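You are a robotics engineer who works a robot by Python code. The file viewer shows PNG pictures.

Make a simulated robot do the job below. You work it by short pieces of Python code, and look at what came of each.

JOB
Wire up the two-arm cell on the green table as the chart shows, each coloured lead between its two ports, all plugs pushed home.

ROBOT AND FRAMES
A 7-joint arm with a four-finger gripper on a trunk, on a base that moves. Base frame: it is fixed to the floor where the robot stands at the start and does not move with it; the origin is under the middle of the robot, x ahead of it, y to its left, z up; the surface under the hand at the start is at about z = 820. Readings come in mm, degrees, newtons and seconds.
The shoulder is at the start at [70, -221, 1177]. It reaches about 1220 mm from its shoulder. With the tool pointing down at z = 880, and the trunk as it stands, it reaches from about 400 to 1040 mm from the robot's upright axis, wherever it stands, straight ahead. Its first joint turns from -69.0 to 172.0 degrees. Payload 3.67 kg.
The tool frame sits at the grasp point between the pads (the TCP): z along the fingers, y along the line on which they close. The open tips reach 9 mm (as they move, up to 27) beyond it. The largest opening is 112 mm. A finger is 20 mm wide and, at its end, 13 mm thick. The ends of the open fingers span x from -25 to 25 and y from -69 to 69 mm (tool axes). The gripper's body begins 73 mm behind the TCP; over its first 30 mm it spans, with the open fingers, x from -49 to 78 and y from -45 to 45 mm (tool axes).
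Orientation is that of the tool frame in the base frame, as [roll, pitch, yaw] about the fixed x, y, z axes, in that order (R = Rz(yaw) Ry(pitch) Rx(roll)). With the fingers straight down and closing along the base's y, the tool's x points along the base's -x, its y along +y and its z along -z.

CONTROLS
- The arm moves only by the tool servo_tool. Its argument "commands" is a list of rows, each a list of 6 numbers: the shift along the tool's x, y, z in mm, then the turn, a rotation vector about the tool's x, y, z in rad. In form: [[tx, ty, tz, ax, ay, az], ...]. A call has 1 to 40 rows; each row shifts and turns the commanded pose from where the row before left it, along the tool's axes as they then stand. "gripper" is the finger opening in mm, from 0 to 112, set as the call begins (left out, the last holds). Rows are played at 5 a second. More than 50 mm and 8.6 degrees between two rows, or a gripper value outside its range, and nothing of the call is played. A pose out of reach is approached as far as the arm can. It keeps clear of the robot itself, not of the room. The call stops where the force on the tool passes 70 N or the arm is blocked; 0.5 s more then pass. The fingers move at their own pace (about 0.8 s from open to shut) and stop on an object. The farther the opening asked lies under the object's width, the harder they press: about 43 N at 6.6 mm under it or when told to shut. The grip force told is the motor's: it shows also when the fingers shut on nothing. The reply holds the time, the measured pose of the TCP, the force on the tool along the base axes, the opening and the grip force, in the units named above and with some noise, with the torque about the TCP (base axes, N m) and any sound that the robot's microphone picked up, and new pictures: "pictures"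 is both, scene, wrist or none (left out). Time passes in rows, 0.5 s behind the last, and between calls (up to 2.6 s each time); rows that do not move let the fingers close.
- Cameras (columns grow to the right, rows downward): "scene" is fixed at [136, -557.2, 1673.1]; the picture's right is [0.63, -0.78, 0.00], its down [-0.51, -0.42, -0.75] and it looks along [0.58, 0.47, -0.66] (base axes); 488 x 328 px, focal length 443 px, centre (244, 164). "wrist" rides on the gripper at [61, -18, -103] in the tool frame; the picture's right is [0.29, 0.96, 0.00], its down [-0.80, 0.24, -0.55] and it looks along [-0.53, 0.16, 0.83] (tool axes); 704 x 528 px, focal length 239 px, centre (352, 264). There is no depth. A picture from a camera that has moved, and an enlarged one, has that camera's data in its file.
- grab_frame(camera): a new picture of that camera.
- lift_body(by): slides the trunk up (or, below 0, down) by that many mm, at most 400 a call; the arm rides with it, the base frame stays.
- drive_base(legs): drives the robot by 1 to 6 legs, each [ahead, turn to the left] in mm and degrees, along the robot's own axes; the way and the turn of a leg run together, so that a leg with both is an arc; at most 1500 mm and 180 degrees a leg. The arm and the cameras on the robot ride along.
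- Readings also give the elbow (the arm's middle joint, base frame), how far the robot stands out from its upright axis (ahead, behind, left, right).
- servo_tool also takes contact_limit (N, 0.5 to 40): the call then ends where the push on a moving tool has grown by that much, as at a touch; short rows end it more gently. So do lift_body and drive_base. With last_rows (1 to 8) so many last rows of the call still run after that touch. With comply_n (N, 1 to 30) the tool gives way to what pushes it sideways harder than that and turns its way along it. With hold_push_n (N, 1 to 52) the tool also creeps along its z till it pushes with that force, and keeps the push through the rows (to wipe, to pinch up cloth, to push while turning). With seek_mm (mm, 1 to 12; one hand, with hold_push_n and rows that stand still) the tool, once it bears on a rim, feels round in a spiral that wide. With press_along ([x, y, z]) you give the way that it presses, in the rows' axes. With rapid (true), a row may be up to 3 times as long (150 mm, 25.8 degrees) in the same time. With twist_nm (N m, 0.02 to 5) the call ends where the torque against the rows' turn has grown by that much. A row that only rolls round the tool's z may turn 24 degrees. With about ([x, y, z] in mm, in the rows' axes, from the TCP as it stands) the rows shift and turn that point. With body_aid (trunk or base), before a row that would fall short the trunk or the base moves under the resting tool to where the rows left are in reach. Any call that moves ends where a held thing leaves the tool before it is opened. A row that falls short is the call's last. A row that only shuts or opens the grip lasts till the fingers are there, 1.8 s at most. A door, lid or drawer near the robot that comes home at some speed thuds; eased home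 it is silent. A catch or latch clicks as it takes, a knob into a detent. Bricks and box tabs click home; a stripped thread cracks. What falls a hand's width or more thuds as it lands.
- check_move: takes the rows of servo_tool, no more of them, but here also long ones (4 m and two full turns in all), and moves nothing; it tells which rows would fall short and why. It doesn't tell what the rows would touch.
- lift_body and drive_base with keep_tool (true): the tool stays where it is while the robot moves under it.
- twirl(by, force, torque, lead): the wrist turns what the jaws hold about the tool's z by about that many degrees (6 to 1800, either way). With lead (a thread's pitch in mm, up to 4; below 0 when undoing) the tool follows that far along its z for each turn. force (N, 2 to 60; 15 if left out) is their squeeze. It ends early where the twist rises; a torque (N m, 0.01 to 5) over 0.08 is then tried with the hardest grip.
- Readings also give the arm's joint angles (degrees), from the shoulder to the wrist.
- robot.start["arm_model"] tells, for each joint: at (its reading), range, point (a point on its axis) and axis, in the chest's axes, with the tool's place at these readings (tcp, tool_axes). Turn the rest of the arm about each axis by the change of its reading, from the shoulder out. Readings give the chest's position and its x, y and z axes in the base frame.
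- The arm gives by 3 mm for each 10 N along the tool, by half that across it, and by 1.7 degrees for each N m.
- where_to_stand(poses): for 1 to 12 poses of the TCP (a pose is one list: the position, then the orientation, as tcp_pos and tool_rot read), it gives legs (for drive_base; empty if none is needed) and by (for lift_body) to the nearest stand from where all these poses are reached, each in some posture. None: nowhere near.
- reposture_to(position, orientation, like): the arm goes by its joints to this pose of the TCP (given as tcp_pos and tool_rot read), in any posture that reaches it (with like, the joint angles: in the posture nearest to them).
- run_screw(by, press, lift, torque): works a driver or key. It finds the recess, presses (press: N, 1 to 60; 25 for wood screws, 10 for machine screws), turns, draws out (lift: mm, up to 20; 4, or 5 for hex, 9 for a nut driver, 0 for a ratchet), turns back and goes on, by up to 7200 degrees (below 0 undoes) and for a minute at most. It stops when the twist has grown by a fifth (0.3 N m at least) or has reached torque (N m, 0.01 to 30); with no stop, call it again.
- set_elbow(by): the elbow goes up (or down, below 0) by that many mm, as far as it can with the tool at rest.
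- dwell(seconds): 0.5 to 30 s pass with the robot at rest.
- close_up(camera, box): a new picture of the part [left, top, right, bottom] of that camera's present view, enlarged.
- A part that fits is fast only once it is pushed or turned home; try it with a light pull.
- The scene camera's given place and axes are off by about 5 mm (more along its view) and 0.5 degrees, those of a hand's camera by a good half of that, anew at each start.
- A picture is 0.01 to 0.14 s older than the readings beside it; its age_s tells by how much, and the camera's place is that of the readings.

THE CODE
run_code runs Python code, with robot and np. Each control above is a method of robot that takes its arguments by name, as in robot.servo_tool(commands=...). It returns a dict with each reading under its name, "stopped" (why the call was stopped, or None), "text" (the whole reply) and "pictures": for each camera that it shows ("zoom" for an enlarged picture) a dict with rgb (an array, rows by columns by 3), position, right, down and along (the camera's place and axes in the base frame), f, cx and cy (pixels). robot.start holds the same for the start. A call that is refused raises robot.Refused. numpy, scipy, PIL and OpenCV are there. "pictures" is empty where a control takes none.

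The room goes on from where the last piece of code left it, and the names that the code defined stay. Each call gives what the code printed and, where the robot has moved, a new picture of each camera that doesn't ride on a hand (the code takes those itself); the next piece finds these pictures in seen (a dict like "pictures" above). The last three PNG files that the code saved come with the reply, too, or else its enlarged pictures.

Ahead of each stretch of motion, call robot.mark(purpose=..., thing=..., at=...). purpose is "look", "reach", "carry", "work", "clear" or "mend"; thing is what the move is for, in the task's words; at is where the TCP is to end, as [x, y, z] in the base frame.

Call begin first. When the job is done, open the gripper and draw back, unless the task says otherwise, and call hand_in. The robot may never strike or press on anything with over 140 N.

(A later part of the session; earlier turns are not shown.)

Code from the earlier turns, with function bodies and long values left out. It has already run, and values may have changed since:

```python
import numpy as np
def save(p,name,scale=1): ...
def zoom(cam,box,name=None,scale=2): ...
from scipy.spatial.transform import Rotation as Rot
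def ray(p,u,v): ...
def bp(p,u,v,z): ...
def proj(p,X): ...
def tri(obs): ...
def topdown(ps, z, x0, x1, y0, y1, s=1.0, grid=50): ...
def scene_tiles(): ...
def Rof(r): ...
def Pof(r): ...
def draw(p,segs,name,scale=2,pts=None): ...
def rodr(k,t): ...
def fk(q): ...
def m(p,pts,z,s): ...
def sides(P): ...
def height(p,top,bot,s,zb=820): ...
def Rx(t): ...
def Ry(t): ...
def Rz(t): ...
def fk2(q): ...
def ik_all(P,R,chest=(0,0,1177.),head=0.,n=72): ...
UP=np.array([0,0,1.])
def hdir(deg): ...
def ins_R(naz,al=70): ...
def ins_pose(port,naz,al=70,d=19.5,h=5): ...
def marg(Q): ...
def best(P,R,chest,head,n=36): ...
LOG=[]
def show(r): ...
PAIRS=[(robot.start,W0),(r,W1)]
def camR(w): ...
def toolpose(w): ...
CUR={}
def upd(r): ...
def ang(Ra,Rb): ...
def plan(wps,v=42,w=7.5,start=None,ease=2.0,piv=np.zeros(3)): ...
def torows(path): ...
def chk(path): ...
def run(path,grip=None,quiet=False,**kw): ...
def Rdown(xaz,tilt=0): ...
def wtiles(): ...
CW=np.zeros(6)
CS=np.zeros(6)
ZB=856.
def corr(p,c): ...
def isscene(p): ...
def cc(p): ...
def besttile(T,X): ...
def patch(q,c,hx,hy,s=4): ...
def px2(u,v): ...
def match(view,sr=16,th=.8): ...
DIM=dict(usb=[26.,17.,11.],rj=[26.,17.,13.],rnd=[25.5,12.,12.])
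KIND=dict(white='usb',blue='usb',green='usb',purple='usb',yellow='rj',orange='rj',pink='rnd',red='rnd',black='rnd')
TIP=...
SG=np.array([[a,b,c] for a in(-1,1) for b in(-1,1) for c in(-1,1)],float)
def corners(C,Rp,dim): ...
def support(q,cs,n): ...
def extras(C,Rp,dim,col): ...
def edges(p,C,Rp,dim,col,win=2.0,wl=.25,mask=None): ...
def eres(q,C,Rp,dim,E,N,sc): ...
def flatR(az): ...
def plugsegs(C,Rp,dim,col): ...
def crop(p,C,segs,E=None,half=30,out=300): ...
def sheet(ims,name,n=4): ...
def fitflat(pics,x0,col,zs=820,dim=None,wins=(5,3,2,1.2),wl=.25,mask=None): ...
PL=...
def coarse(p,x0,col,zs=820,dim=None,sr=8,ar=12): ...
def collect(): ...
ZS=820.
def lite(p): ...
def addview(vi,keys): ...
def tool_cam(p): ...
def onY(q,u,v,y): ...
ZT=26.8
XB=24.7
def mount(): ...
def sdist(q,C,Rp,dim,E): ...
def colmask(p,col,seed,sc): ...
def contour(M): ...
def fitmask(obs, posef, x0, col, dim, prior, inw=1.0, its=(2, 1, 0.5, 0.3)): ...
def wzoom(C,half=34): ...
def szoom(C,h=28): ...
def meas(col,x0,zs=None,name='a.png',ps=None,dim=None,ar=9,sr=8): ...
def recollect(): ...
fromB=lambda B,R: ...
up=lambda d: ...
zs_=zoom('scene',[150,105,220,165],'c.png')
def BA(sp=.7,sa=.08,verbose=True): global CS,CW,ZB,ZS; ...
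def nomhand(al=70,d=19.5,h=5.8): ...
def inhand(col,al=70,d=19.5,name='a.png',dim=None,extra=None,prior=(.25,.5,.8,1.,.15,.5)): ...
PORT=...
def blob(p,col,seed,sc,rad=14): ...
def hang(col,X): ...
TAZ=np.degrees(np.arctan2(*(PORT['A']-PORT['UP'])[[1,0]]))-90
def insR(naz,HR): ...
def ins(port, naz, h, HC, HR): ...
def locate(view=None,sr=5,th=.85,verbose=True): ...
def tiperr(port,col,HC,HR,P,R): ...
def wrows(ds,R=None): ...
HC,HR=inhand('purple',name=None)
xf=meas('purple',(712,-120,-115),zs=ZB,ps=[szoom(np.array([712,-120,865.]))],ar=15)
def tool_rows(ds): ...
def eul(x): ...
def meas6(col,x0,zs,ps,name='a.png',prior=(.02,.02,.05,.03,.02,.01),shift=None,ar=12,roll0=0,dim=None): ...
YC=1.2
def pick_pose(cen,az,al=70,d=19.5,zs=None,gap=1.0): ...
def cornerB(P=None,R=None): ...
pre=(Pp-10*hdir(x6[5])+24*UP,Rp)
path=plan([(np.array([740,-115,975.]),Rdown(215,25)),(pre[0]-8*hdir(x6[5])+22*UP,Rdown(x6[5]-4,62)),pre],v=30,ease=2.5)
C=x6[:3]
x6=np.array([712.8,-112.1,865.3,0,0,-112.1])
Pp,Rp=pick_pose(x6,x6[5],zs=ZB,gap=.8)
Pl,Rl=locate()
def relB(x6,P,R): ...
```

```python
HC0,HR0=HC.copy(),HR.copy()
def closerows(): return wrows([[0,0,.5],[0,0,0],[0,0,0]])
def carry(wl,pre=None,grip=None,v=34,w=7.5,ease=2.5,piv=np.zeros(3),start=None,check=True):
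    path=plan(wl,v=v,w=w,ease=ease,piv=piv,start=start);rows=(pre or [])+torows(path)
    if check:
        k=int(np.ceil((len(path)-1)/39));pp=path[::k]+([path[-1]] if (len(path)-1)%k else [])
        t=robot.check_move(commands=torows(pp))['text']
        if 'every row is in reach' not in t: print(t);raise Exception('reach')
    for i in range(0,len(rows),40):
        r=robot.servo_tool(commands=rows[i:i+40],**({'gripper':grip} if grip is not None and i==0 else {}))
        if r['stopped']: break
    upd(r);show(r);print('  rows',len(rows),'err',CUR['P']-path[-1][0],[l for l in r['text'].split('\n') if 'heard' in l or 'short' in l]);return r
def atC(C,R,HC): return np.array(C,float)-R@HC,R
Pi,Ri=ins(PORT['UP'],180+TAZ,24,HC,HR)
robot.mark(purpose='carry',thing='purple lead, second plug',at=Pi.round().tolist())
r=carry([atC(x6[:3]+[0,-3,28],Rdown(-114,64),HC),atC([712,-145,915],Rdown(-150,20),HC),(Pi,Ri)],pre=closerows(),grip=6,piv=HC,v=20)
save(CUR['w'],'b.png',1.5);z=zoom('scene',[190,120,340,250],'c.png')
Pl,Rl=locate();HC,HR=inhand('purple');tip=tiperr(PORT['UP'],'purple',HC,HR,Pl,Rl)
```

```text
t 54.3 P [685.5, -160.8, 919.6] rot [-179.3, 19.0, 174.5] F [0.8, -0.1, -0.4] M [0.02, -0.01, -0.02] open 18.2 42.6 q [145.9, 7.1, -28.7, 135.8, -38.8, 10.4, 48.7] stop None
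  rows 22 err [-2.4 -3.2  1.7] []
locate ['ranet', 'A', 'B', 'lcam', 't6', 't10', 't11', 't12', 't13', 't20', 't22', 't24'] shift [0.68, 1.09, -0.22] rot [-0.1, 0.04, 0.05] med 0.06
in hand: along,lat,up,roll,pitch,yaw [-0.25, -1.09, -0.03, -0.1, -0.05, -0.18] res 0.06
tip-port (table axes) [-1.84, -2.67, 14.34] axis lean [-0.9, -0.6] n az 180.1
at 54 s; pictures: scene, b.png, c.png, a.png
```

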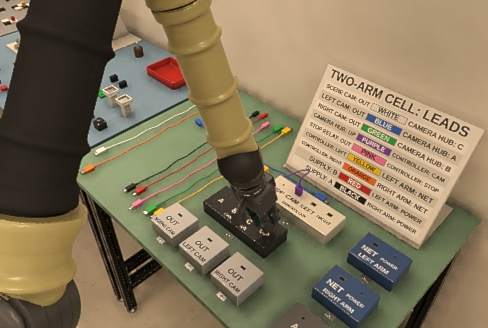

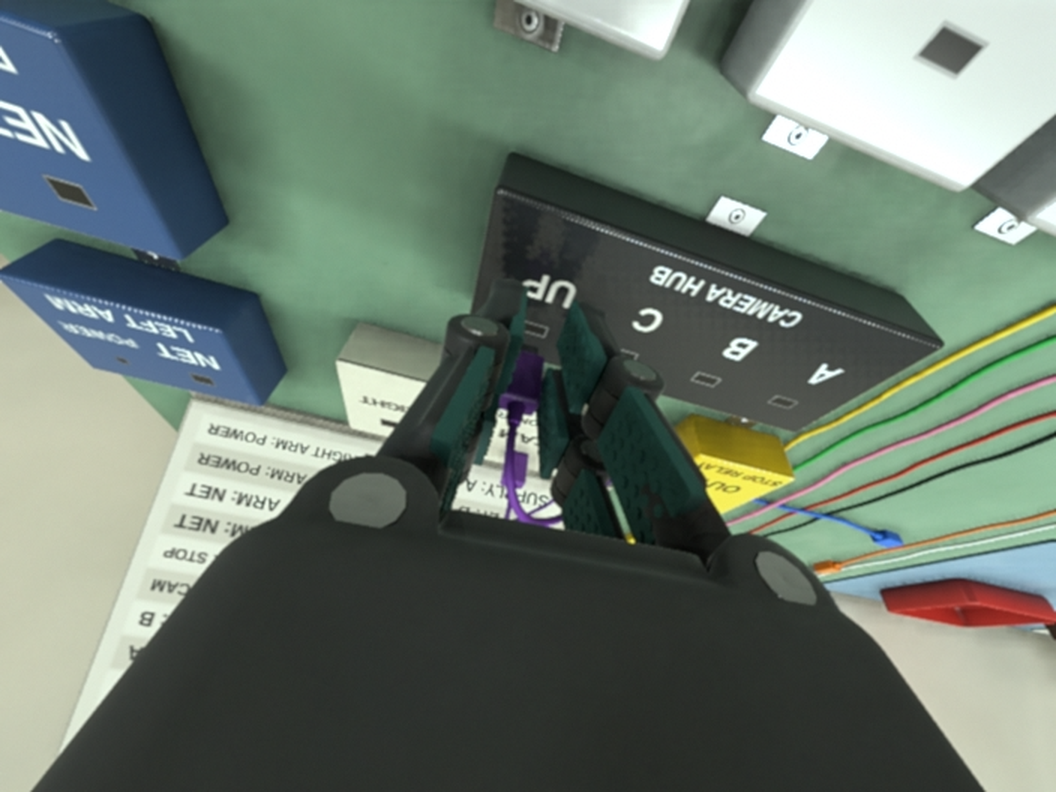

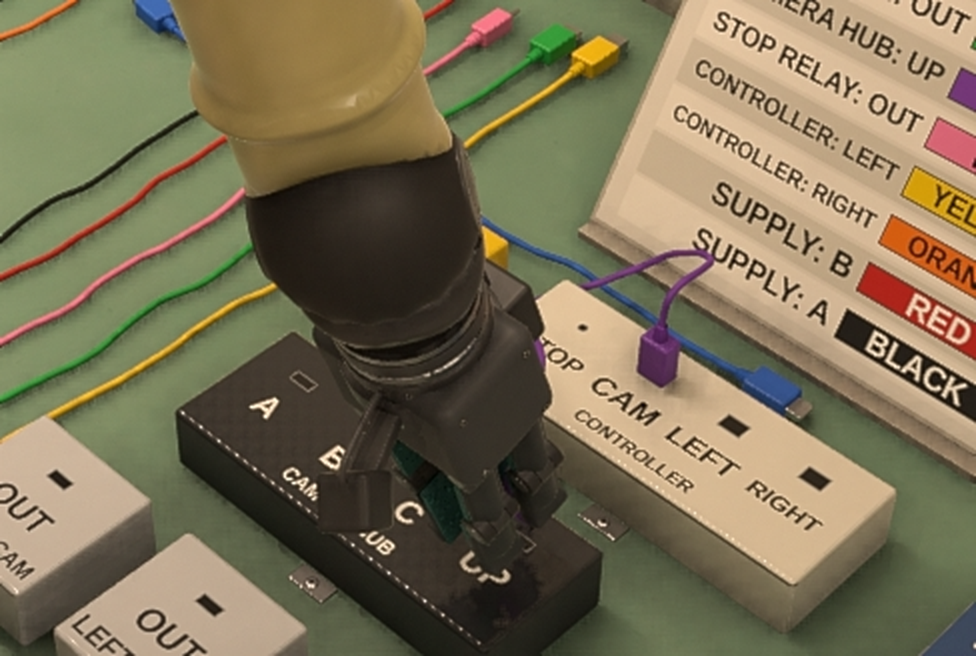

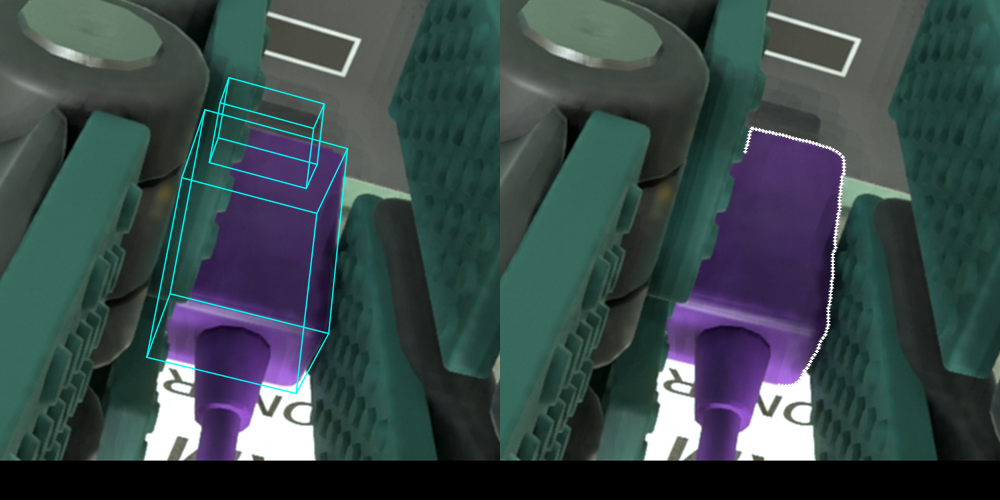

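```python
def state(port,col,al=70,name=None,hand=True):
    global Pl,Rl,HC,HR
    Pl,Rl=locate(verbose=False)
    if hand: HC,HR=inhand(col,al=al,name=name)
    return tiperr(port,col,HC,HR,Pl,Rl)-port
def heard(r): return [l for l in r['text'].split('\n') if 'heard' in l]
def start_in(port,col,naz,depth=5.,lim=8,al=70):
    tl=TIP[col][0];A=ins(port,naz,tl+3.5,HC,HR);B=ins(port,naz,tl-depth,HC,HR)
    path=plan([A],v=3.5,w=1.,ease=.5,start=(Pl,Rl),piv=HC)+plan([B],v=1.5,start=A,ease=0)[1:]
    r=robot.servo_tool(commands=torows(path),contact_limit=lim);upd(r);print('start F',r['force'],r['stopped'],heard(r))
    return state(port,col,al),r
def press(port,col,e,F=24,al=70):
    rem=e[2]+TIP[col][0];tot=rem+F*.47-max(0,CUR['r']['force'][2])*.47;n=int(np.ceil(tot/1.6))
    f=np.array(CUR['r']['force']);lat=np.clip(f[:2]*.2,-.8,.8)
    r=robot.servo_tool(commands=wrows([[lat[0]/n,lat[1]/n,-tot/n]]*n),contact_limit=min(40,F+10));upd(r);print('press F',r['force'],'M',r['moment'],r['stopped'],heard(r))
    return state(port,col,al,name='a.png'),r
def pull(port,col,F=3.5,al=70):
    tot=(CUR['r']['force'][2]+F)*.47
    r=robot.servo_tool(commands=wrows([[0,0,tot*.45],[0,0,tot*.35],[0,0,tot*.2],[0,0,0],[0,0,0]]));upd(r);print('pull F',r['mean force'],heard(r))
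    return state(port,col,al),r
port=PORT['UP'];col='purple'
robot.mark(purpose='work',thing='purple plug into CAMERA HUB: UP',at=ins(port,180+TAZ,0,HC,HR)[0].round().tolist())
e,r=start_in(port,col,180+TAZ)
if e[2]<-3:
    e,r=press(port,col,e)
    if e[2]<-9.3: e,r=pull(port,col)
save(zoom('wrist',[290,150,430,290]),'c.png',1.2)
```

```text
start F [0.3, -1.1, 2.7] None []
in hand: along,lat,up,roll,pitch,yaw [-0.32, -1.09, 0.1, 0.19, -0.51, -0.04] res 0.05
tip-port (table axes) [-0.59, 0.36, -3.09] axis lean [-0.5, -0.4] n az 179.8
press F [1.8, -5.3, 30.0] M [-0.21, -0.75, -0.14] None ['heard: snap']
in hand: along,lat,up,roll,pitch,yaw [7.26, -0.74, 1.22, -0.18, -6.41, 2.11] res 0.27
tip-port (table axes) [-3.93, -1.21, -17.02] axis lean [-5.2, -2.6] n az 179.7
pull F [0.51, -1.35, -8.59] []
in hand: along,lat,up,roll,pitch,yaw [-0.38, -1.05, 0.33, 0.19, -1.24, 0.12] res 0.05
tip-port (table axes) [-1.19, 0.04, -8.33] axis lean [-2.0, -0.5] n az 179.8
at 60 s; pictures: scene, a.png, c.png
```

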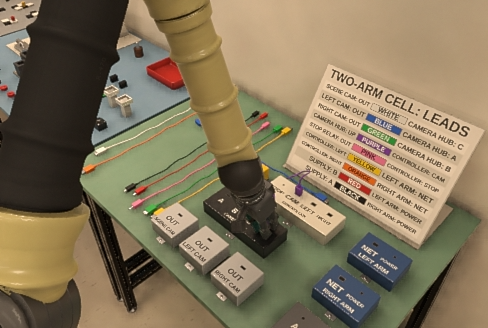

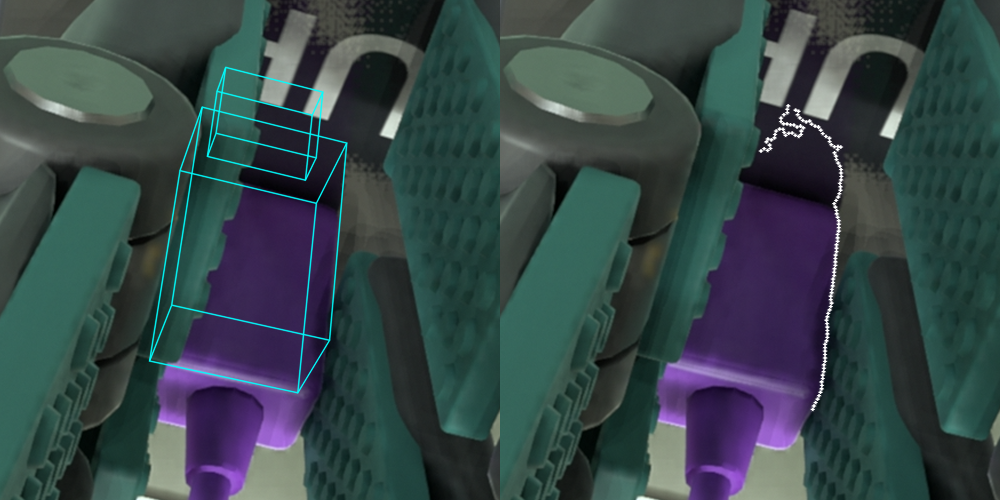

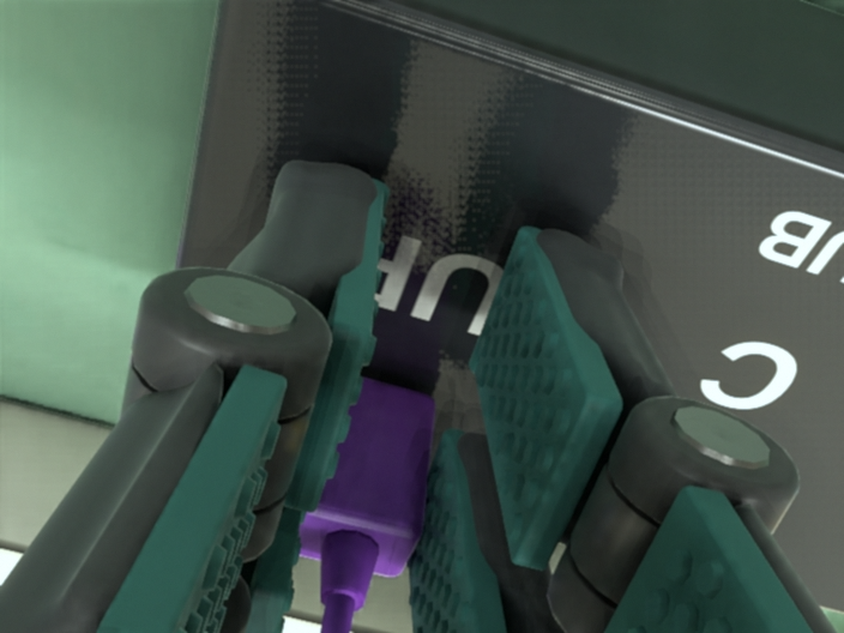

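```python
_x=np.array([-0.25,-1.09,-0.03,-0.1,-0.05,-0.18]);C0,R0=nomhand();HC,HR=C0+R0@_x[:3],R0@eul(_x[3:])
def state(port,col,al=70,name=None,hand=False):
    global Pl,Rl,HC,HR
    Pl,Rl=locate(verbose=False)
    if hand: HC,HR=inhand(col,al=al,name=name)
    return tiperr(port,col,HC,HR,Pl,Rl)-port
e=state(port,col)
r=robot.servo_tool(commands=wrows([[0,-.1,-1.8]]*6+[[0,0,0]]*2));upd(r);print(r['mean force'],heard(r));F1=r['mean force'][2]
e=state(port,col);k=10.8/(F1+8.6);print(k)
tot=(F1+3)*k
r=robot.servo_tool(commands=wrows([[0,0,tot*.45],[0,0,tot*.35],[0,0,tot*.2],[0,0,0],[0,0,0]]));upd(r);print('pull F',r['mean force'],heard(r))
e=state(port,col)
save(zoom('wrist',[290,150,430,290]),'c.png',1.2)
```

```text
tip-port (table axes) [-0.35, 0.21, -8.47] axis lean [-0.8, -0.2] n az 180.1
[-3.23, -2.16, 15.41] []
tip-port (table axes) [-0.22, 0.22, -9.69] axis lean [0.4, -0.2] n az 180.1
0.44981257809246156
pull F [-1.53, -0.16, -1.89] []
tip-port (table axes) [-0.34, 0.18, -9.56] axis lean [-0.5, -0.2] n az 180.2
at 63 s; pictures: scene, c.png
```

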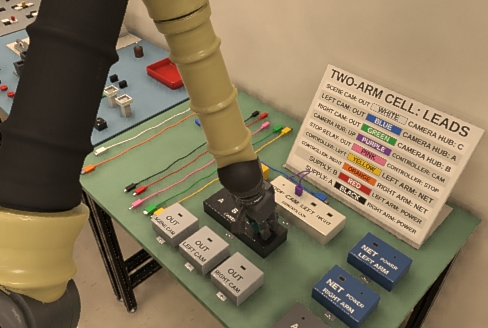

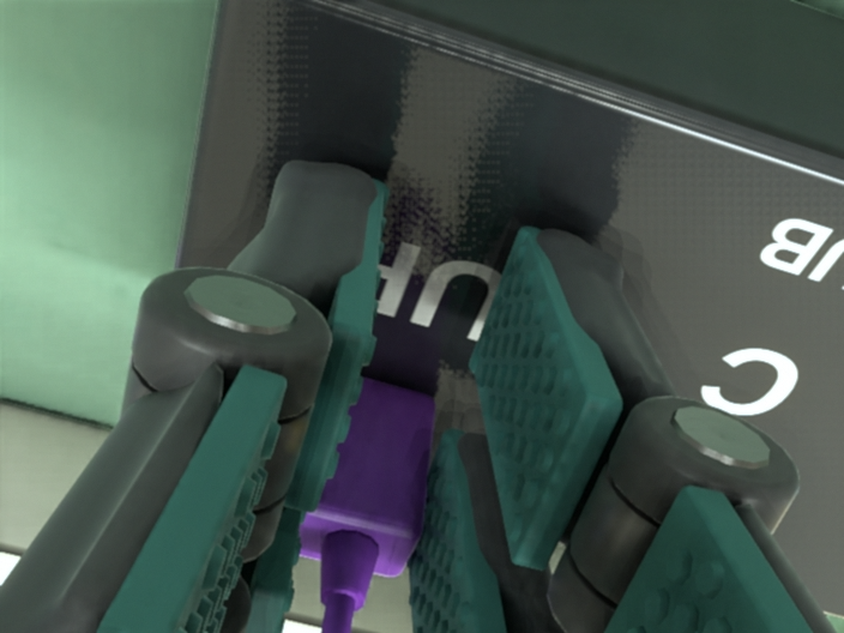

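```python
def release(wl,thing,grip=28,v=30,back=35):
    P,R=CUR['P'],CUR['R'];wl=[(P-R[:,2]*back,R)]+wl
    robot.mark(purpose='clear',thing=thing,at=np.round(wl[-1][0]).tolist())
    return carry(wl,pre=wrows([[0,0,-.6],[0,0,0]]),grip=grip,v=v)
r=release([(np.array([660,-135,1010.]),Rdown(165,-10)),(np.array([720,20,1090.]),Rdown(110,10))],'purple lead',grip=24)
save(CUR['w'],'b.png',1.5);z=zoom('scene',[190,110,350,260],'c.png')
```

```text
t 67.0 P [718.9, 17.9, 1092.1] rot [179.8, -9.6, 110.0] F [-0.9, -0.9, 0.3] M [0.02, 0.03, 0.01] open 23.9 0.0 q [160.0, 13.8, -9.2, 116.1, 0.2, -42.1, 86.0] stop None
  rows 17 err [-1.1 -1.3  2.6] []
at 67 s; pictures: scene, b.png, c.png
```

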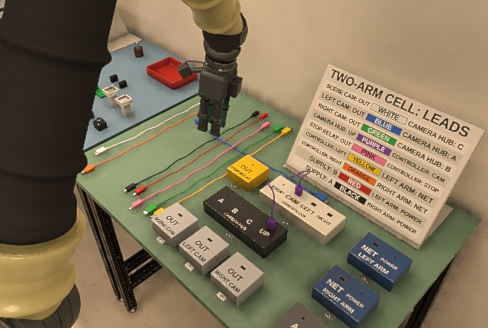

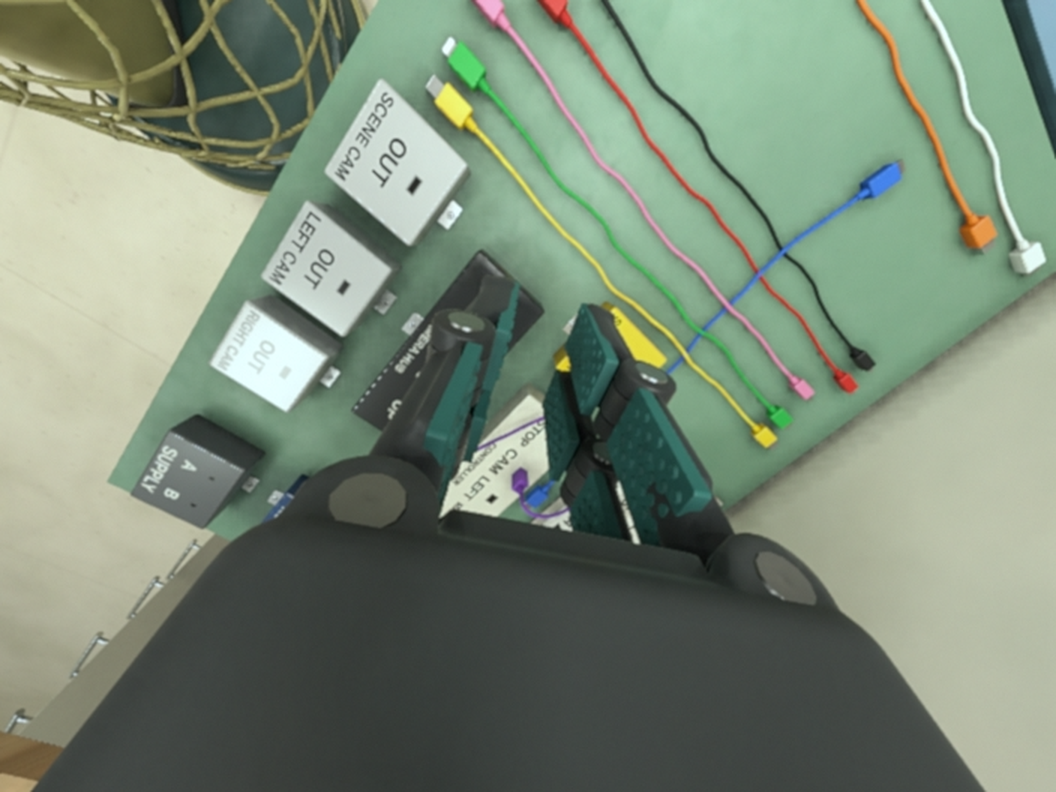

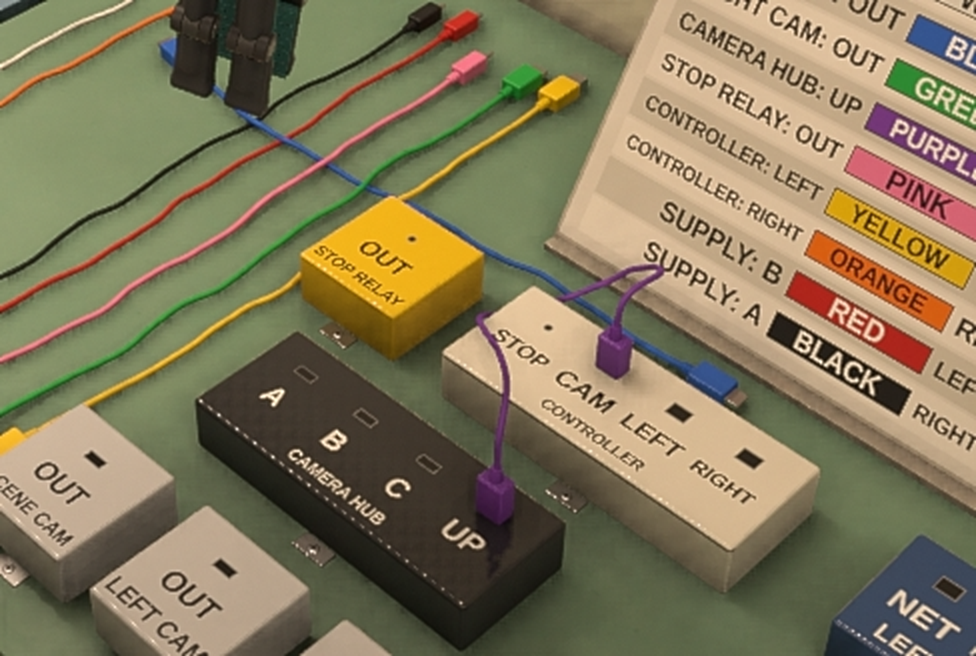

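```python
def ring(P,R,z,r): 
    t=np.linspace(0,2*np.pi,50);return P+np.c_[r*np.cos(t),r*np.sin(t),np.full(50,z)]@R.T
def boxsegs(P,R,lo,hi):
    cs=P+(np.array(lo)+(SG+1)/2*(np.array(hi)-lo))@R.T;return [[cs[i],cs[i|b]] for i in range(8) for b in(1,2,4) if not i&b]
P,R=CUR['P'],CUR['R']
z=zoom('scene',[130,0,320,140]);q=cc(z)
draw(q,[ring(P,R,-140,37),ring(P,R,-165,42),ring(P,R,-190,46),ring(P,R,-221,50)]+boxsegs(P,R,[-33,-40,-125],[33,40,-65]),'a.png',2)
draw(cc(zs_),[ring(*toolpose(PAIRS[6][1]),zz_,rr) for zz_,rr in[(-140,37),(-165,42)]]+boxsegs(*toolpose(PAIRS[6][1]),[-33,-40,-125],[33,40,-65])+boxsegs(*toolpose(PAIRS[6][1]),[-49,-20,-125],[-33,20,-85]),'b.png',2)
```

```text
at 67 s; pictures: a.png, b.png
```

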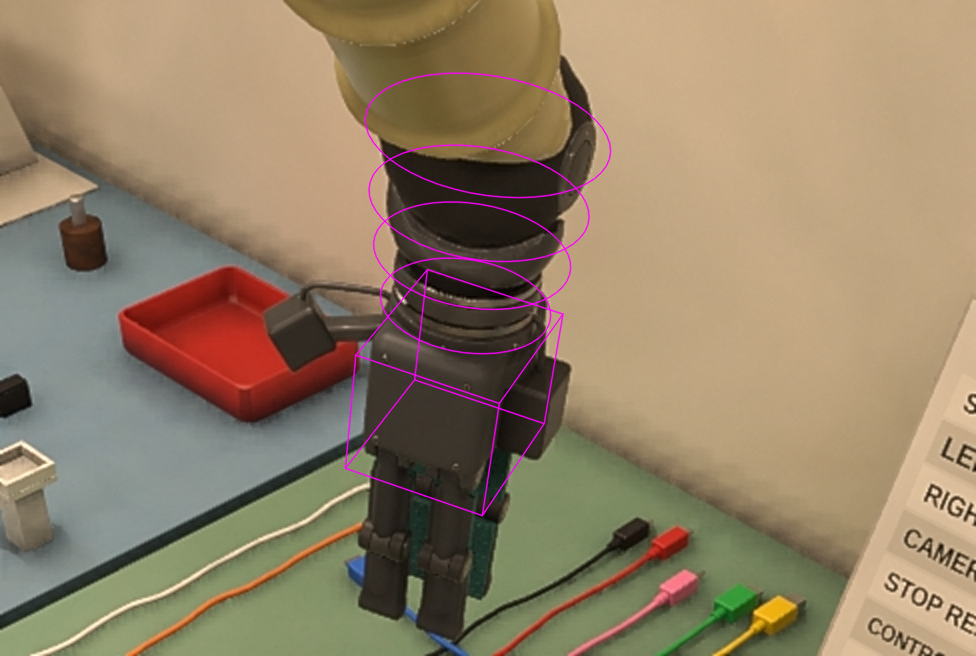

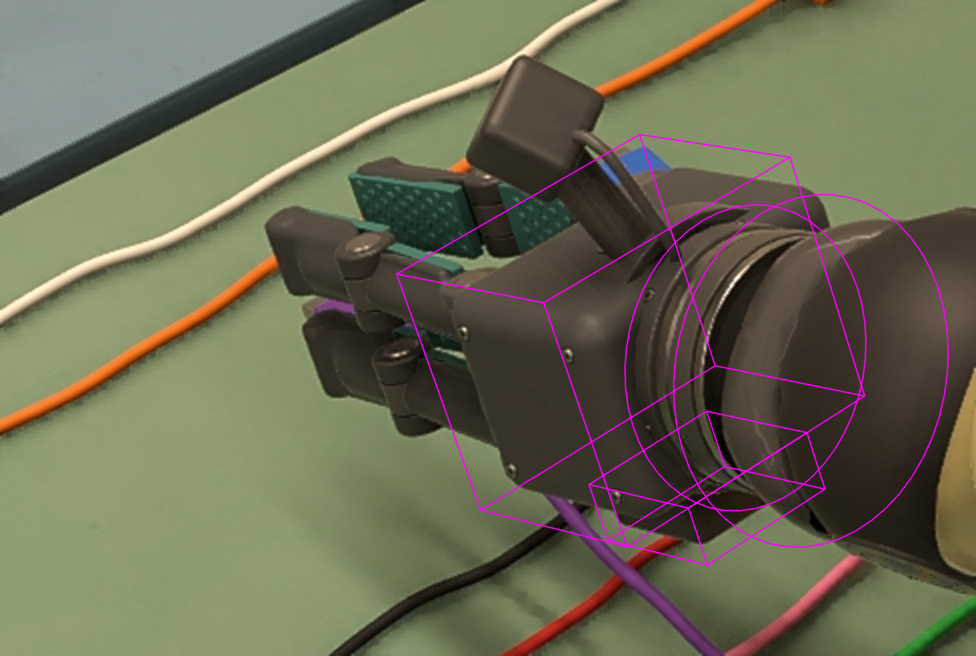

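```python
def chkw(wl,label=''):
    pts=[(CUR['P'],CUR['R'])]+[(np.array(p,float),R) for p,R in wl]
    try: t=robot.check_move(commands=torows(pts))['text']
    except robot.Refused as e: t='refused '+str(e)
    print(label,t)
HCn,HRn=nomhand();HCn=HCn+[0,YC,0]
xy=np.array(PL['yellowF']);print(xy,PL['greenF'])
Pp,Rp=pick_pose(xy,xy[2])
reach=[([880,70,1020],Rdown(50,35)),(Pp+[-40,4,40],Rdown(0,66)),(Pp,Rp)]
lift=[(Pp+[-10,0,50],Rp),([850,80,1130],Rdown(-5,35))]
In=ins(PORT['lanet'],180+TAZ,24,HCn,HRn);Il=ins(PORT['left'],180+TAZ,24,HCn,HRn)
chkw(reach,'reach')
chkw(reach+lift+[([640,60,1340],Rdown(-50,10)),([570,-150,1350],Rdown(-95,5)),([560,-440,1150],Rdown(-95,10)),([700,-420,1020],Rdown(-150,0)),In],'trail -y')
chkw(reach+lift+[([640,60,1340],Rdown(45,10)),([570,-50,1350],Rdown(85,0)),([560,-400,1150],Rdown(85,0)),([700,-420,1020],Rdown(140,0)),In],'lead -y')
chkw(reach+lift+[([660,60,1340],Rdown(-5,10)),([590,-370,1350],Rdown(-5,5)),([880,-370,1150],Rdown(-5,10)),([850,-300,1050],Rdown(90,0)),Il],'trail +x')
print(CUR['r']['text'])
```

```text
[1082.5   56.7   -5.7] (np.float64(1076.199262592185), np.float64(85.62192239653481), np.float64(-4.428086141815727))
reach every row is in reach
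trail -y would fall short: row 7, 8, 9, 10 (row 7: joint 1, 6 at its end (1 is at the shoulder); short by 20.0 mm and 4.0 degrees; another posture of the arm reaches the last pose; with body_aid the robot looks for a place from which the rows are in reach)
lead -y would fall short: row 8, 9, 10 (row 8: joint 1, 6 at its end (1 is at the shoulder); short by 270.0 mm and 0.0 degrees; another posture of the arm reaches the last pose; with body_aid the robot looks for a place from which the rows are in reach)
trail +x would fall short: row 7, 8 (row 7: joint 1, 6 at its end (1 is at the shoulder); short by 207.0 mm and 2.0 degrees; another posture of the arm reaches the last pose; with body_aid the robot looks for a place from which the rows are in reach)
clock: 67.0
tcp_pos: [718.9, 17.9, 1092.1]
tool_rot: [179.8, -9.6, 110.0]
force: [-0.9, -0.9, 0.3]
moment: [0.02, 0.03, 0.01]
opening: 23.9
gripper_force: 0.0
joint angles: [160.0, 13.8, -9.2, 116.1, 0.2, -42.1, 86.0]
elbow: [414.8, -168.3, 1636.8]
joints allow a turn about the tool's z of: [120.0, -310.0]
trunk travel left (down, up): [-627.0, 213.0]
robot x, y, heading: [-2.2, -1.1, 29.9]
stands out: [690.0, 280.0, 300.0, 435.0]
chest position: [-0.1, -0.5, 1179.8]
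chest axes: [[0.8676, 0.4973, -0.0003], [-0.4973, 0.8676, 0.0004], [0.0004, -0.0002, 1.0]]
at 67 s; pictures: scene
```

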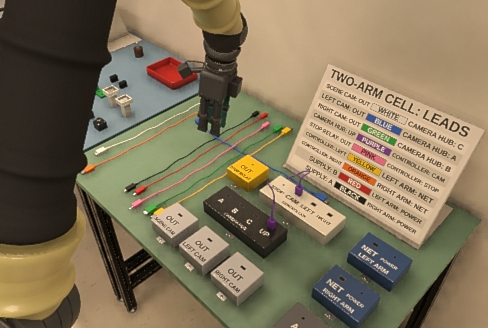

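```python
def chkw(wl,label='',dz=0,back=0):
    off=-dz*UP+back*hdir(30)
    pts=[(CUR['P'],CUR['R'])]+[(np.array(p,float)+off,R) for p,R in wl]
    try: t=robot.check_move(commands=torows(pts))['text']
    except robot.Refused as e: t='refused '+str(e)
    print(label,dz,back,t.split('; another')[0].split('; with body')[0])
routes={
'trail -y':[([700,70,1320],Rdown(-45,45)),([570,-150,1380],Rdown(-95,45)),([560,-420,1170],Rdown(-95,40)),([700,-420,1020],Rdown(-150,10)),In],
'trail -y 20':[([700,70,1320],Rdown(-45,30)),([570,-150,1360],Rdown(-95,20)),([560,-420,1170],Rdown(-95,20)),([700,-420,1020],Rdown(-150,0)),In],
'lead -y':[([680,90,1320],Rdown(45,35)),([570,0,1380],Rdown(85,35)),([560,-330,1170],Rdown(85,20)),([700,-420,1020],Rdown(140,0)),In],
'trail +x':[([700,70,1330],Rdown(-5,30)),([620,-370,1370],Rdown(-5,25)),([880,-370,1170],Rdown(-5,25)),([850,-300,1050],Rdown(90,0)),Il],
'lead +x':[([700,70,1330],Rdown(60,20)),([560,-150,1370],Rdown(130,20)),([470,-370,1370],Rdown(175,20)),([800,-370,1170],Rdown(175,10)),Il]}
for dz,back in[(0,0),(120,0),(205,0),(120,100),(205,100)]:
    for k,v in routes.items(): chkw(reach+lift+v,k,dz,back)
save(CUR['w'],'a.png',.3)
```

```text
trail -y 0 0 would fall short: row 7, 8, 9, 10 (row 7: joint 1, 6 at its end (1 is at the shoulder); short by 97.0 mm and 19.0 degrees
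trail -y 20 0 0 would fall short: row 7, 8, 9, 10 (row 7: joint 1, 6 at its end (1 is at the shoulder); short by 63.0 mm and 12.0 degrees
lead -y 0 0 every row is in reach
trail +x 0 0 would fall short: row 7, 8 (row 7: joint 1, 6 at its end (1 is at the shoulder); short by 176.0 mm and 2.0 degrees
lead +x 0 0 would fall short: row 8, 9, 10 (row 8: joint 1, 6 at its end (1 is at the shoulder); short by 208.0 mm and 40.0 degrees
trail -y 120 0 would fall short: row 7, 8, 9, 10 (row 7: joint 1, 6 at its end (1 is at the shoulder); short by 18.0 mm and 3.0 degrees
trail -y 20 120 0 would fall short: row 7, 8, 9, 10 (row 7: joint 1, 6, 7 at its end (1 is at the shoulder); short by 9.0 mm and 2.0 degrees
lead -y 120 0 every row is in reach
trail +x 120 0 every row is in reach
lead +x 120 0 every row is in reach
trail -y 205 0 would fall short: row 10 (row 10: joint 5, 7 at its end (1 is at the shoulder); short by 20.0 mm and 7.0 degrees
trail -y 20 205 0 would fall short: row 7, 8, 9, 10 (row 7: joint 1, 7 at its end (1 is at the shoulder); short by 12.0 mm and 3.0 degrees
lead -y 205 0 every row is in reach
trail +x 205 0 every row is in reach
lead +x 205 0 every row is in reach
trail -y 120 100 would fall short: row 10 (row 10: joint 5, 7 at its end (1 is at the shoulder); short by 43.0 mm and 14.0 degrees
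trail -y 20 120 100 would fall short: row 8, 9, 10 (row 8: joint 1, 6 at its end (1 is at the shoulder); short by 207.0 mm and 0.0 degrees
lead -y 120 100 every row is in reach
trail +x 120 100 every row is in reach
lead +x 120 100 would fall short: row 8, 9 (row 8: joint 6 at its end (1 is at the shoulder); short by 136.0 mm and 26.0 degrees
trail -y 205 100 would fall short: row 10 (row 10: joint 5, 7 at its end (1 is at the shoulder); short by 43.0 mm and 14.0 degrees
trail -y 20 205 100 would fall short: row 10 (row 10: joint 5, 7 at its end (1 is at the shoulder); short by 39.0 mm and 11.0 degrees
lead -y 205 100 every row is in reach
trail +x 205 100 every row is in reach
lead +x 205 100 every row is in reach
at 67 s; pictures: scene, a.png
```

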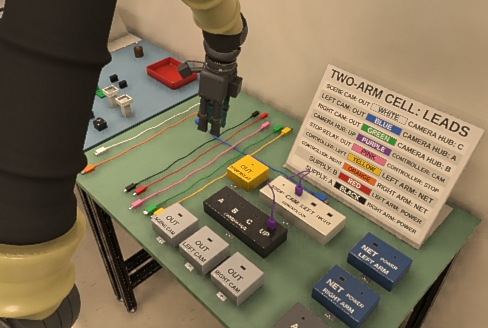

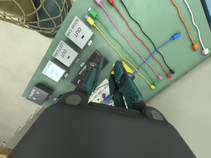

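```python
az=xy[2];a=hdir(az)
Pp,Rp=pick_pose(xy,az)
robot.mark(purpose='reach',thing='yellow lead, far plug',at=Pp.round().tolist())
r=carry([(np.array([880,70,1020.]),Rdown(50,35)),(Pp-50*a+50*UP,Rdown(az+6,64)),(Pp-28*a+18*UP,Rp)],v=36,ease=3)
save(CUR['w'],'b.png',1.5);z=zoom('scene',[200,90,340,200],'c.png')
xy=meas('yellow',xy,ar=4)
```

```text
t 71.6 P [1034.5, 62.7, 869.6] rot [-179.0, -69.9, -6.5] F [-0.5, -0.2, 0.2] M [-0.02, -0.01, -0.03] open 23.9 0.0 q [112.6, 32.8, 22.4, 94.0, 24.2, 63.0, 140.1] stop None
  rows 21 err [ 1.5  1.9 -0.6] []
yellow [1083.9   54.9   -5.1] res 0.08 cornerB rel: d 47.7 lat 4.2 h 18.3
at 72 s; pictures: scene, b.png, c.png, a.png
```

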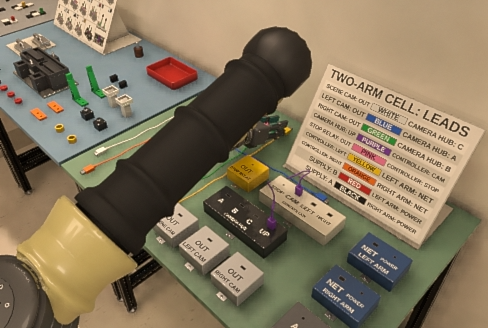

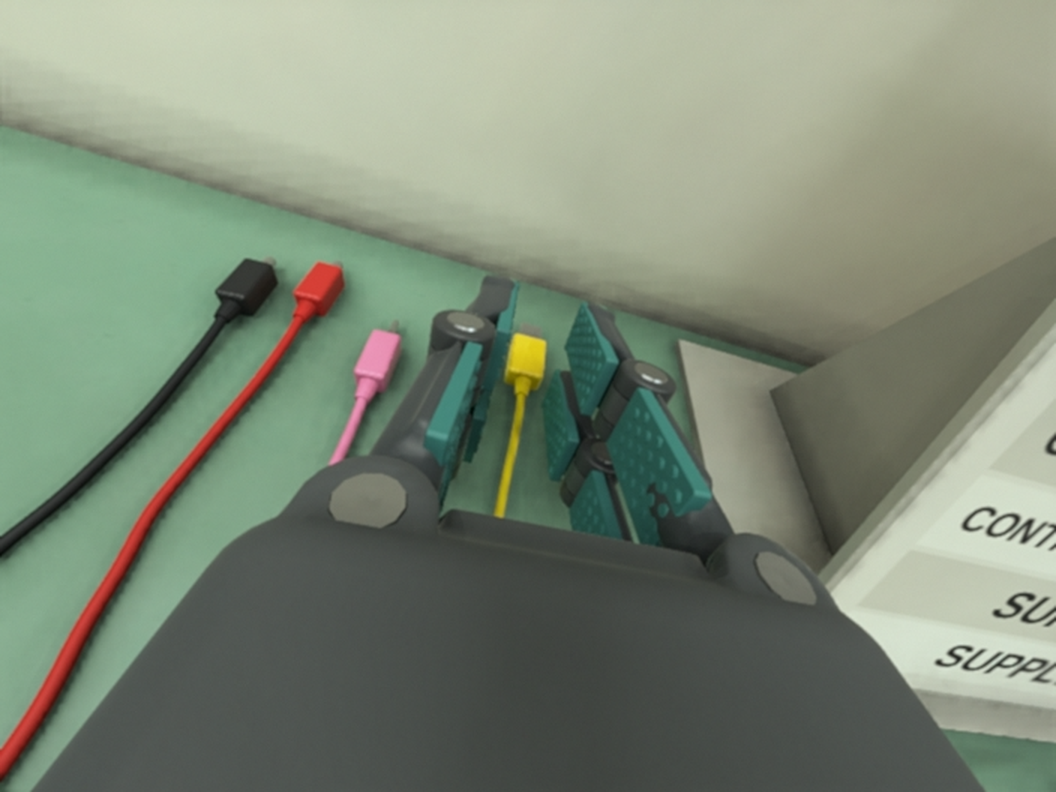

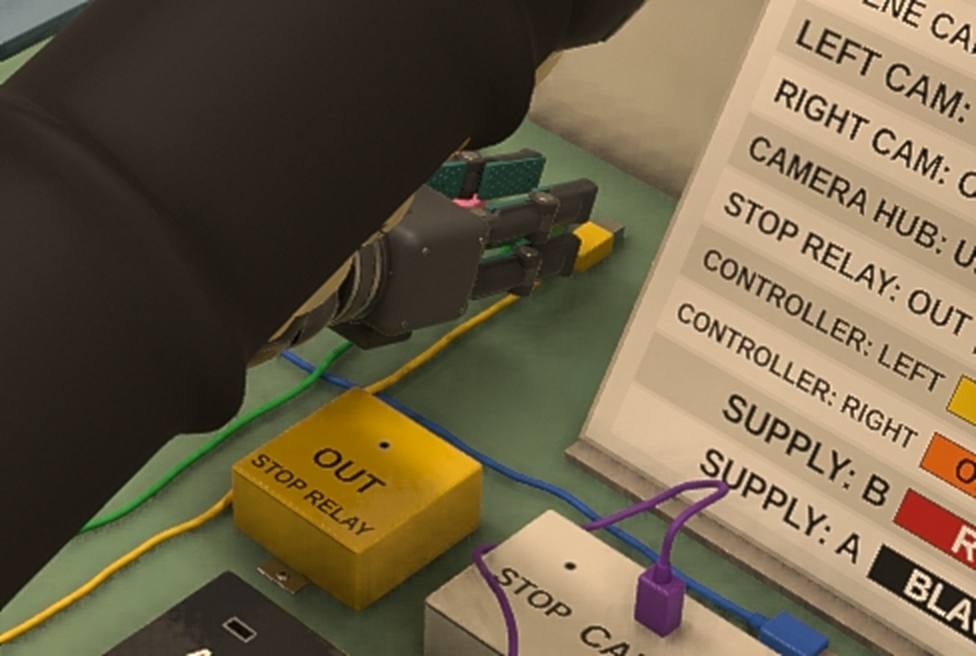

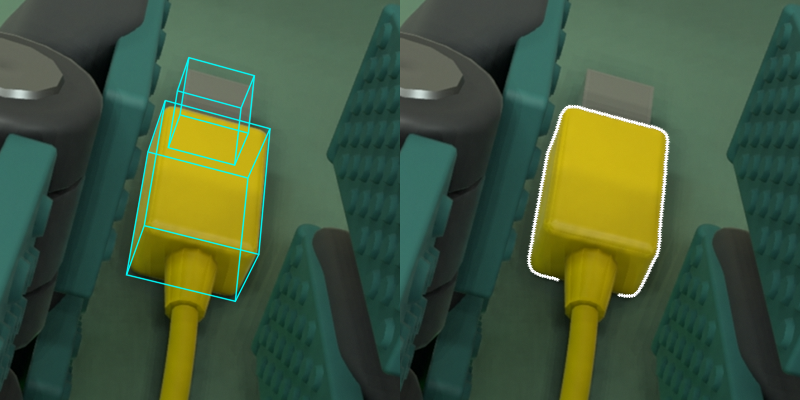

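```python
az=xy[2];a=hdir(az);l=hdir(az+90)
Pp,Rp=pick_pose(xy,az,gap=.9);Pp=Pp-.6*l
r=run(plan([(Pp-19*a+3.5*UP,Rp),(Pp-1*a+1.8*UP,Rp),(Pp,Rp)],v=4.5,ease=1),contact_limit=4)
xy=meas('yellow',xy,ar=4)
save(zoom('wrist',[220,150,460,330]),'b.png',1.3)
```

```text
t 73.8 P [1061.6, 56.3, 852.7] rot [179.9, -70.3, -5.4] F [0.3, 0.7, 0.5] M [-0.03, 0.0, -0.02] open 23.9 0.1 q [109.9, 32.7, 22.7, 89.2, 23.3, 60.4, 139.8] stop None
  err [-0.3  1.3  2.5] 0.45
yellow [1084.3   55.5   -6. ] res 0.13 cornerB rel: d 20.0 lat -0.1 h 3.4
at 74 s; pictures: scene, a.png, b.png
```

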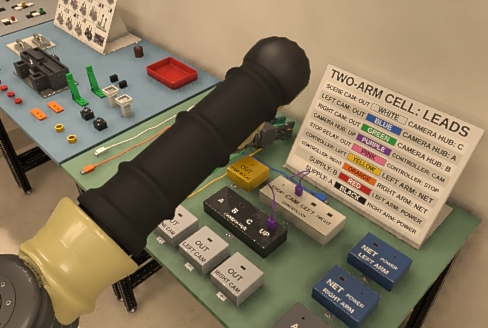

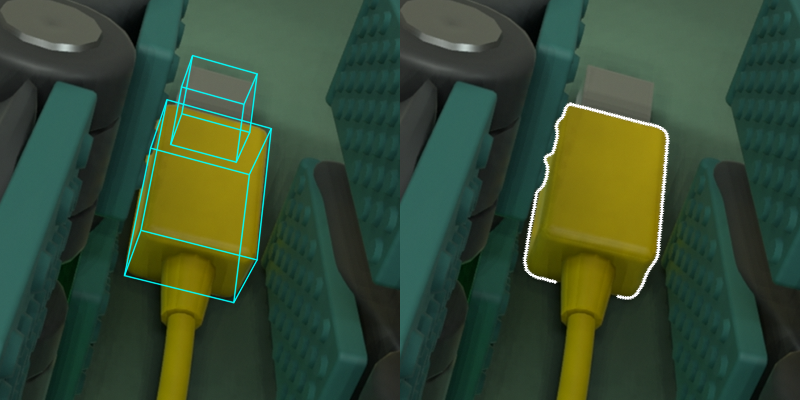

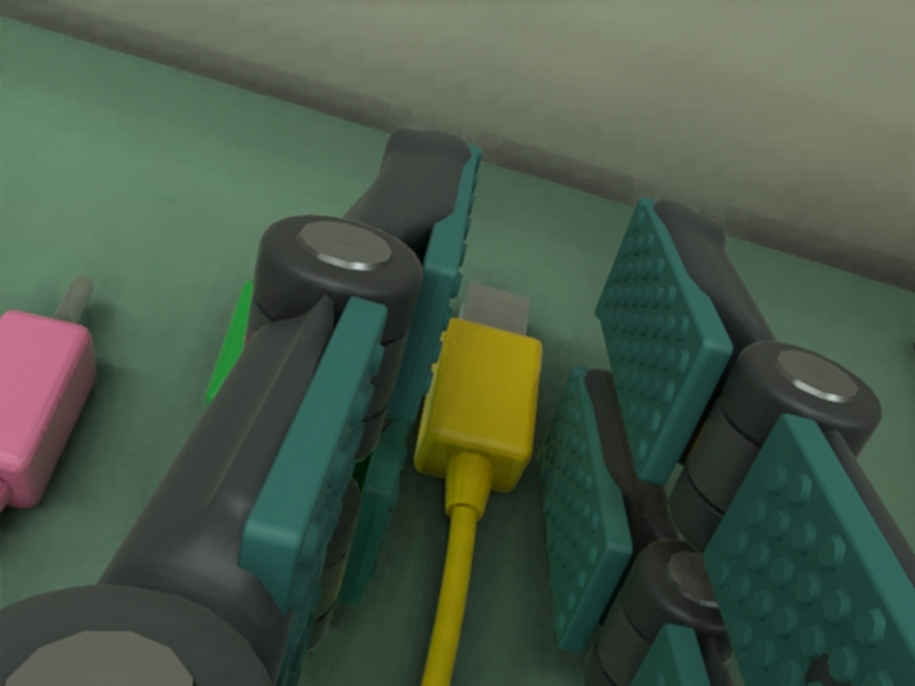

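```python
r=robot.servo_tool(commands=wrows([[.3,0,-.9]]+[[0,0,-.7]]*4),contact_limit=2.5);upd(r);show(r)
xy=meas('yellow',xy,ar=4,name=None)
robot.mark(purpose='carry',thing='yellow lead, far plug',at=[850,80,1130])
Pp,Rp=CUR['P'],CUR['R']
r=carry([(Pp+[-8,1,45],Rp),(np.array([930,75,1020.]),Rdown(-5,50))],pre=closerows(),grip=6,v=34)
HC,HR=inhand('yellow')
save(CUR['w'],'b.png',1.2)
```

```text
t 74.8 P [1061.2, 55.8, 853.5] rot [-180.0, -70.3, -5.5] F [0.8, 0.2, 1.7] M [0.02, -0.04, -0.02] open 23.9 0.0 q [109.8, 32.7, 22.7, 89.1, 23.1, 60.4, 140.0] stop stopped in row 2: the force on the tool changed by as much as was asked; the commanded pose now lies on the row's line, as far along as the tool got
yellow [1082.8   55.7   -7. ] res 0.19 cornerB rel: d 17.1 lat -0.9 h -0.3
t 78.1 P [931.8, 72.3, 1021.3] rot [-179.8, -49.8, -5.3] F [-0.1, 0.2, -0.5] M [-0.05, 0.0, -0.02] open 18.0 43.0 q [135.9, 35.8, 21.8, 109.2, 56.6, 54.5, 116.8] stop None
  rows 13 err [-1.3 -0.9  1.5] []
in hand: along,lat,up,roll,pitch,yaw [-0.76, -0.79, -0.3, 0.17, 2.11, 0.09] res 0.05
at 78 s; pictures: scene, a.png, b.png
```

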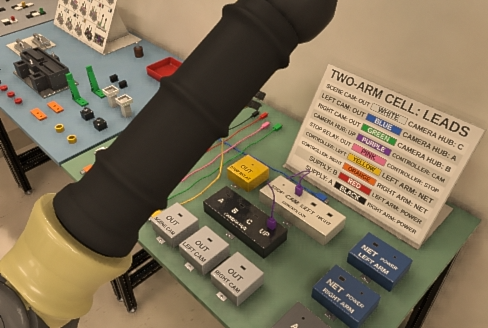

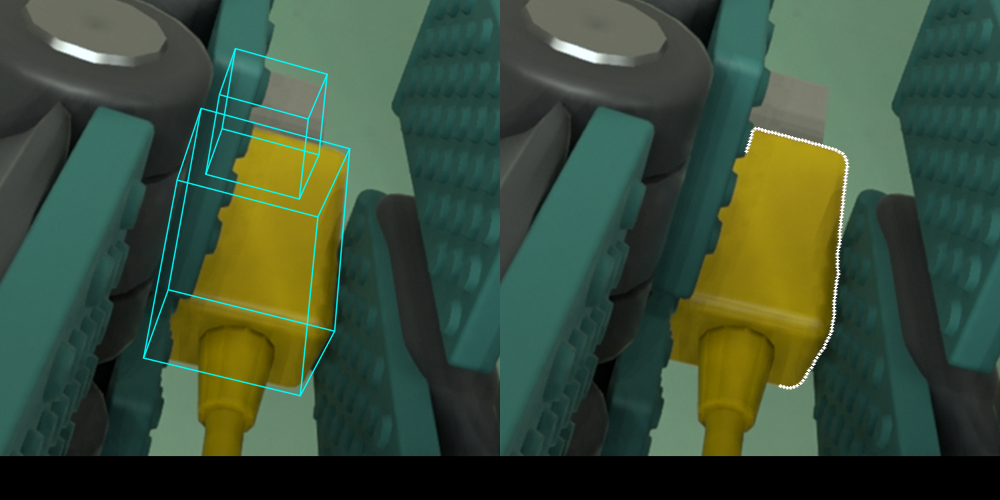

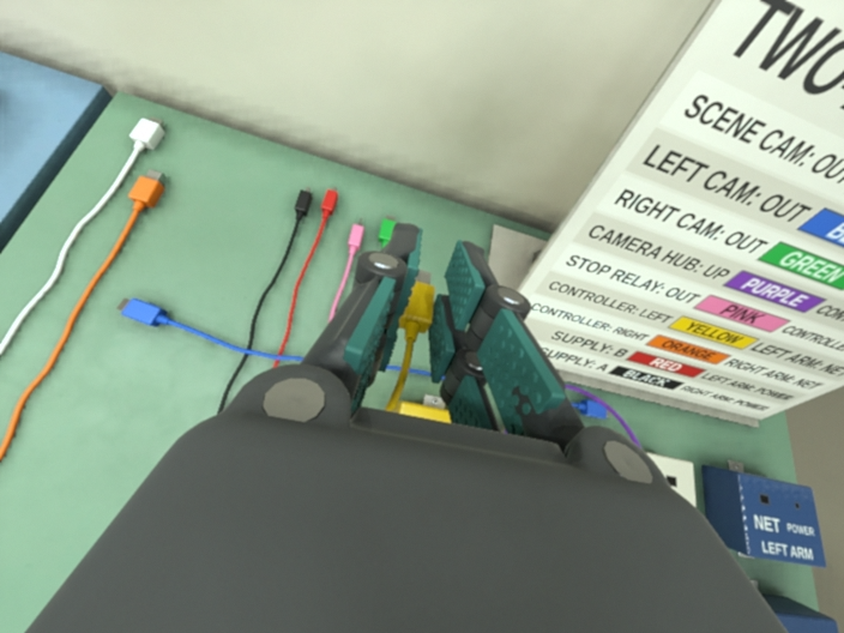

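```python
def upd(r):
    w=robot.grab_frame(camera='wrist')['pictures']['wrist'];PAIRS.append((r,lite(w)));LOG.append({k:v for k,v in r.items() if k!='pictures'})
    P,R=toolpose(w);CUR['off']=(Pof(r)-P)/2;CUR['P']=P+CUR['off'];CUR['R']=R;CUR['w']=w;CUR['r']=r;return w
def cc(p):
    if isscene(p): return corr(p,CS)
    q=corr(p,CW)
    if CUR.get('useoff') and np.linalg.norm(np.array(p['position'])-CUR['w']['position'])<.6: q['position']=q['position']+CUR['off']
    return q
d=np.array([Pof(a)-toolpose(w)[0] for a,w in PAIRS]);print(d.mean(0),d.std(0))
robot.mark(purpose='carry',thing='yellow lead',at=[590,-352,1385])
r=robot.lift_body(by=200);upd(r);show(r)
r=carry([(np.array([740,85,1320.]),Rdown(-5,35)),(np.array([630,10,1385.]),Rdown(-5,25)),(np.array([590,-352,1385.]),Rdown(-5,25))],v=30,ease=5)
save(CUR['w'],'b.png',1.2);z=zoom('scene',[220,130,460,328],'c.png')
```

```text
[ 0.8 -1.2  0.2] [1.  1.1 1. ]
t 81.2 P [931.0, 71.7, 1220.9] rot [-179.8, -49.8, -5.4] F [-0.1, 0.3, -0.5] M [0.01, -0.01, -0.01] open 18.0 42.3 q [136.0, 35.8, 21.8, 109.1, 56.6, 54.5, 116.6] stop None
t 87.9 P [590.7, -353.4, 1385.8] rot [180.0, -24.9, -5.0] F [0.9, -0.4, -0.5] M [-0.01, -0.01, 0.02] open 18.0 42.8 q [119.5, 113.6, 103.2, 137.7, 89.9, 112.2, 53.2] stop None
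  rows 30 err [ 1.7 -0.3  1.5] []
at 89 s; pictures: scene, b.png, c.png
```

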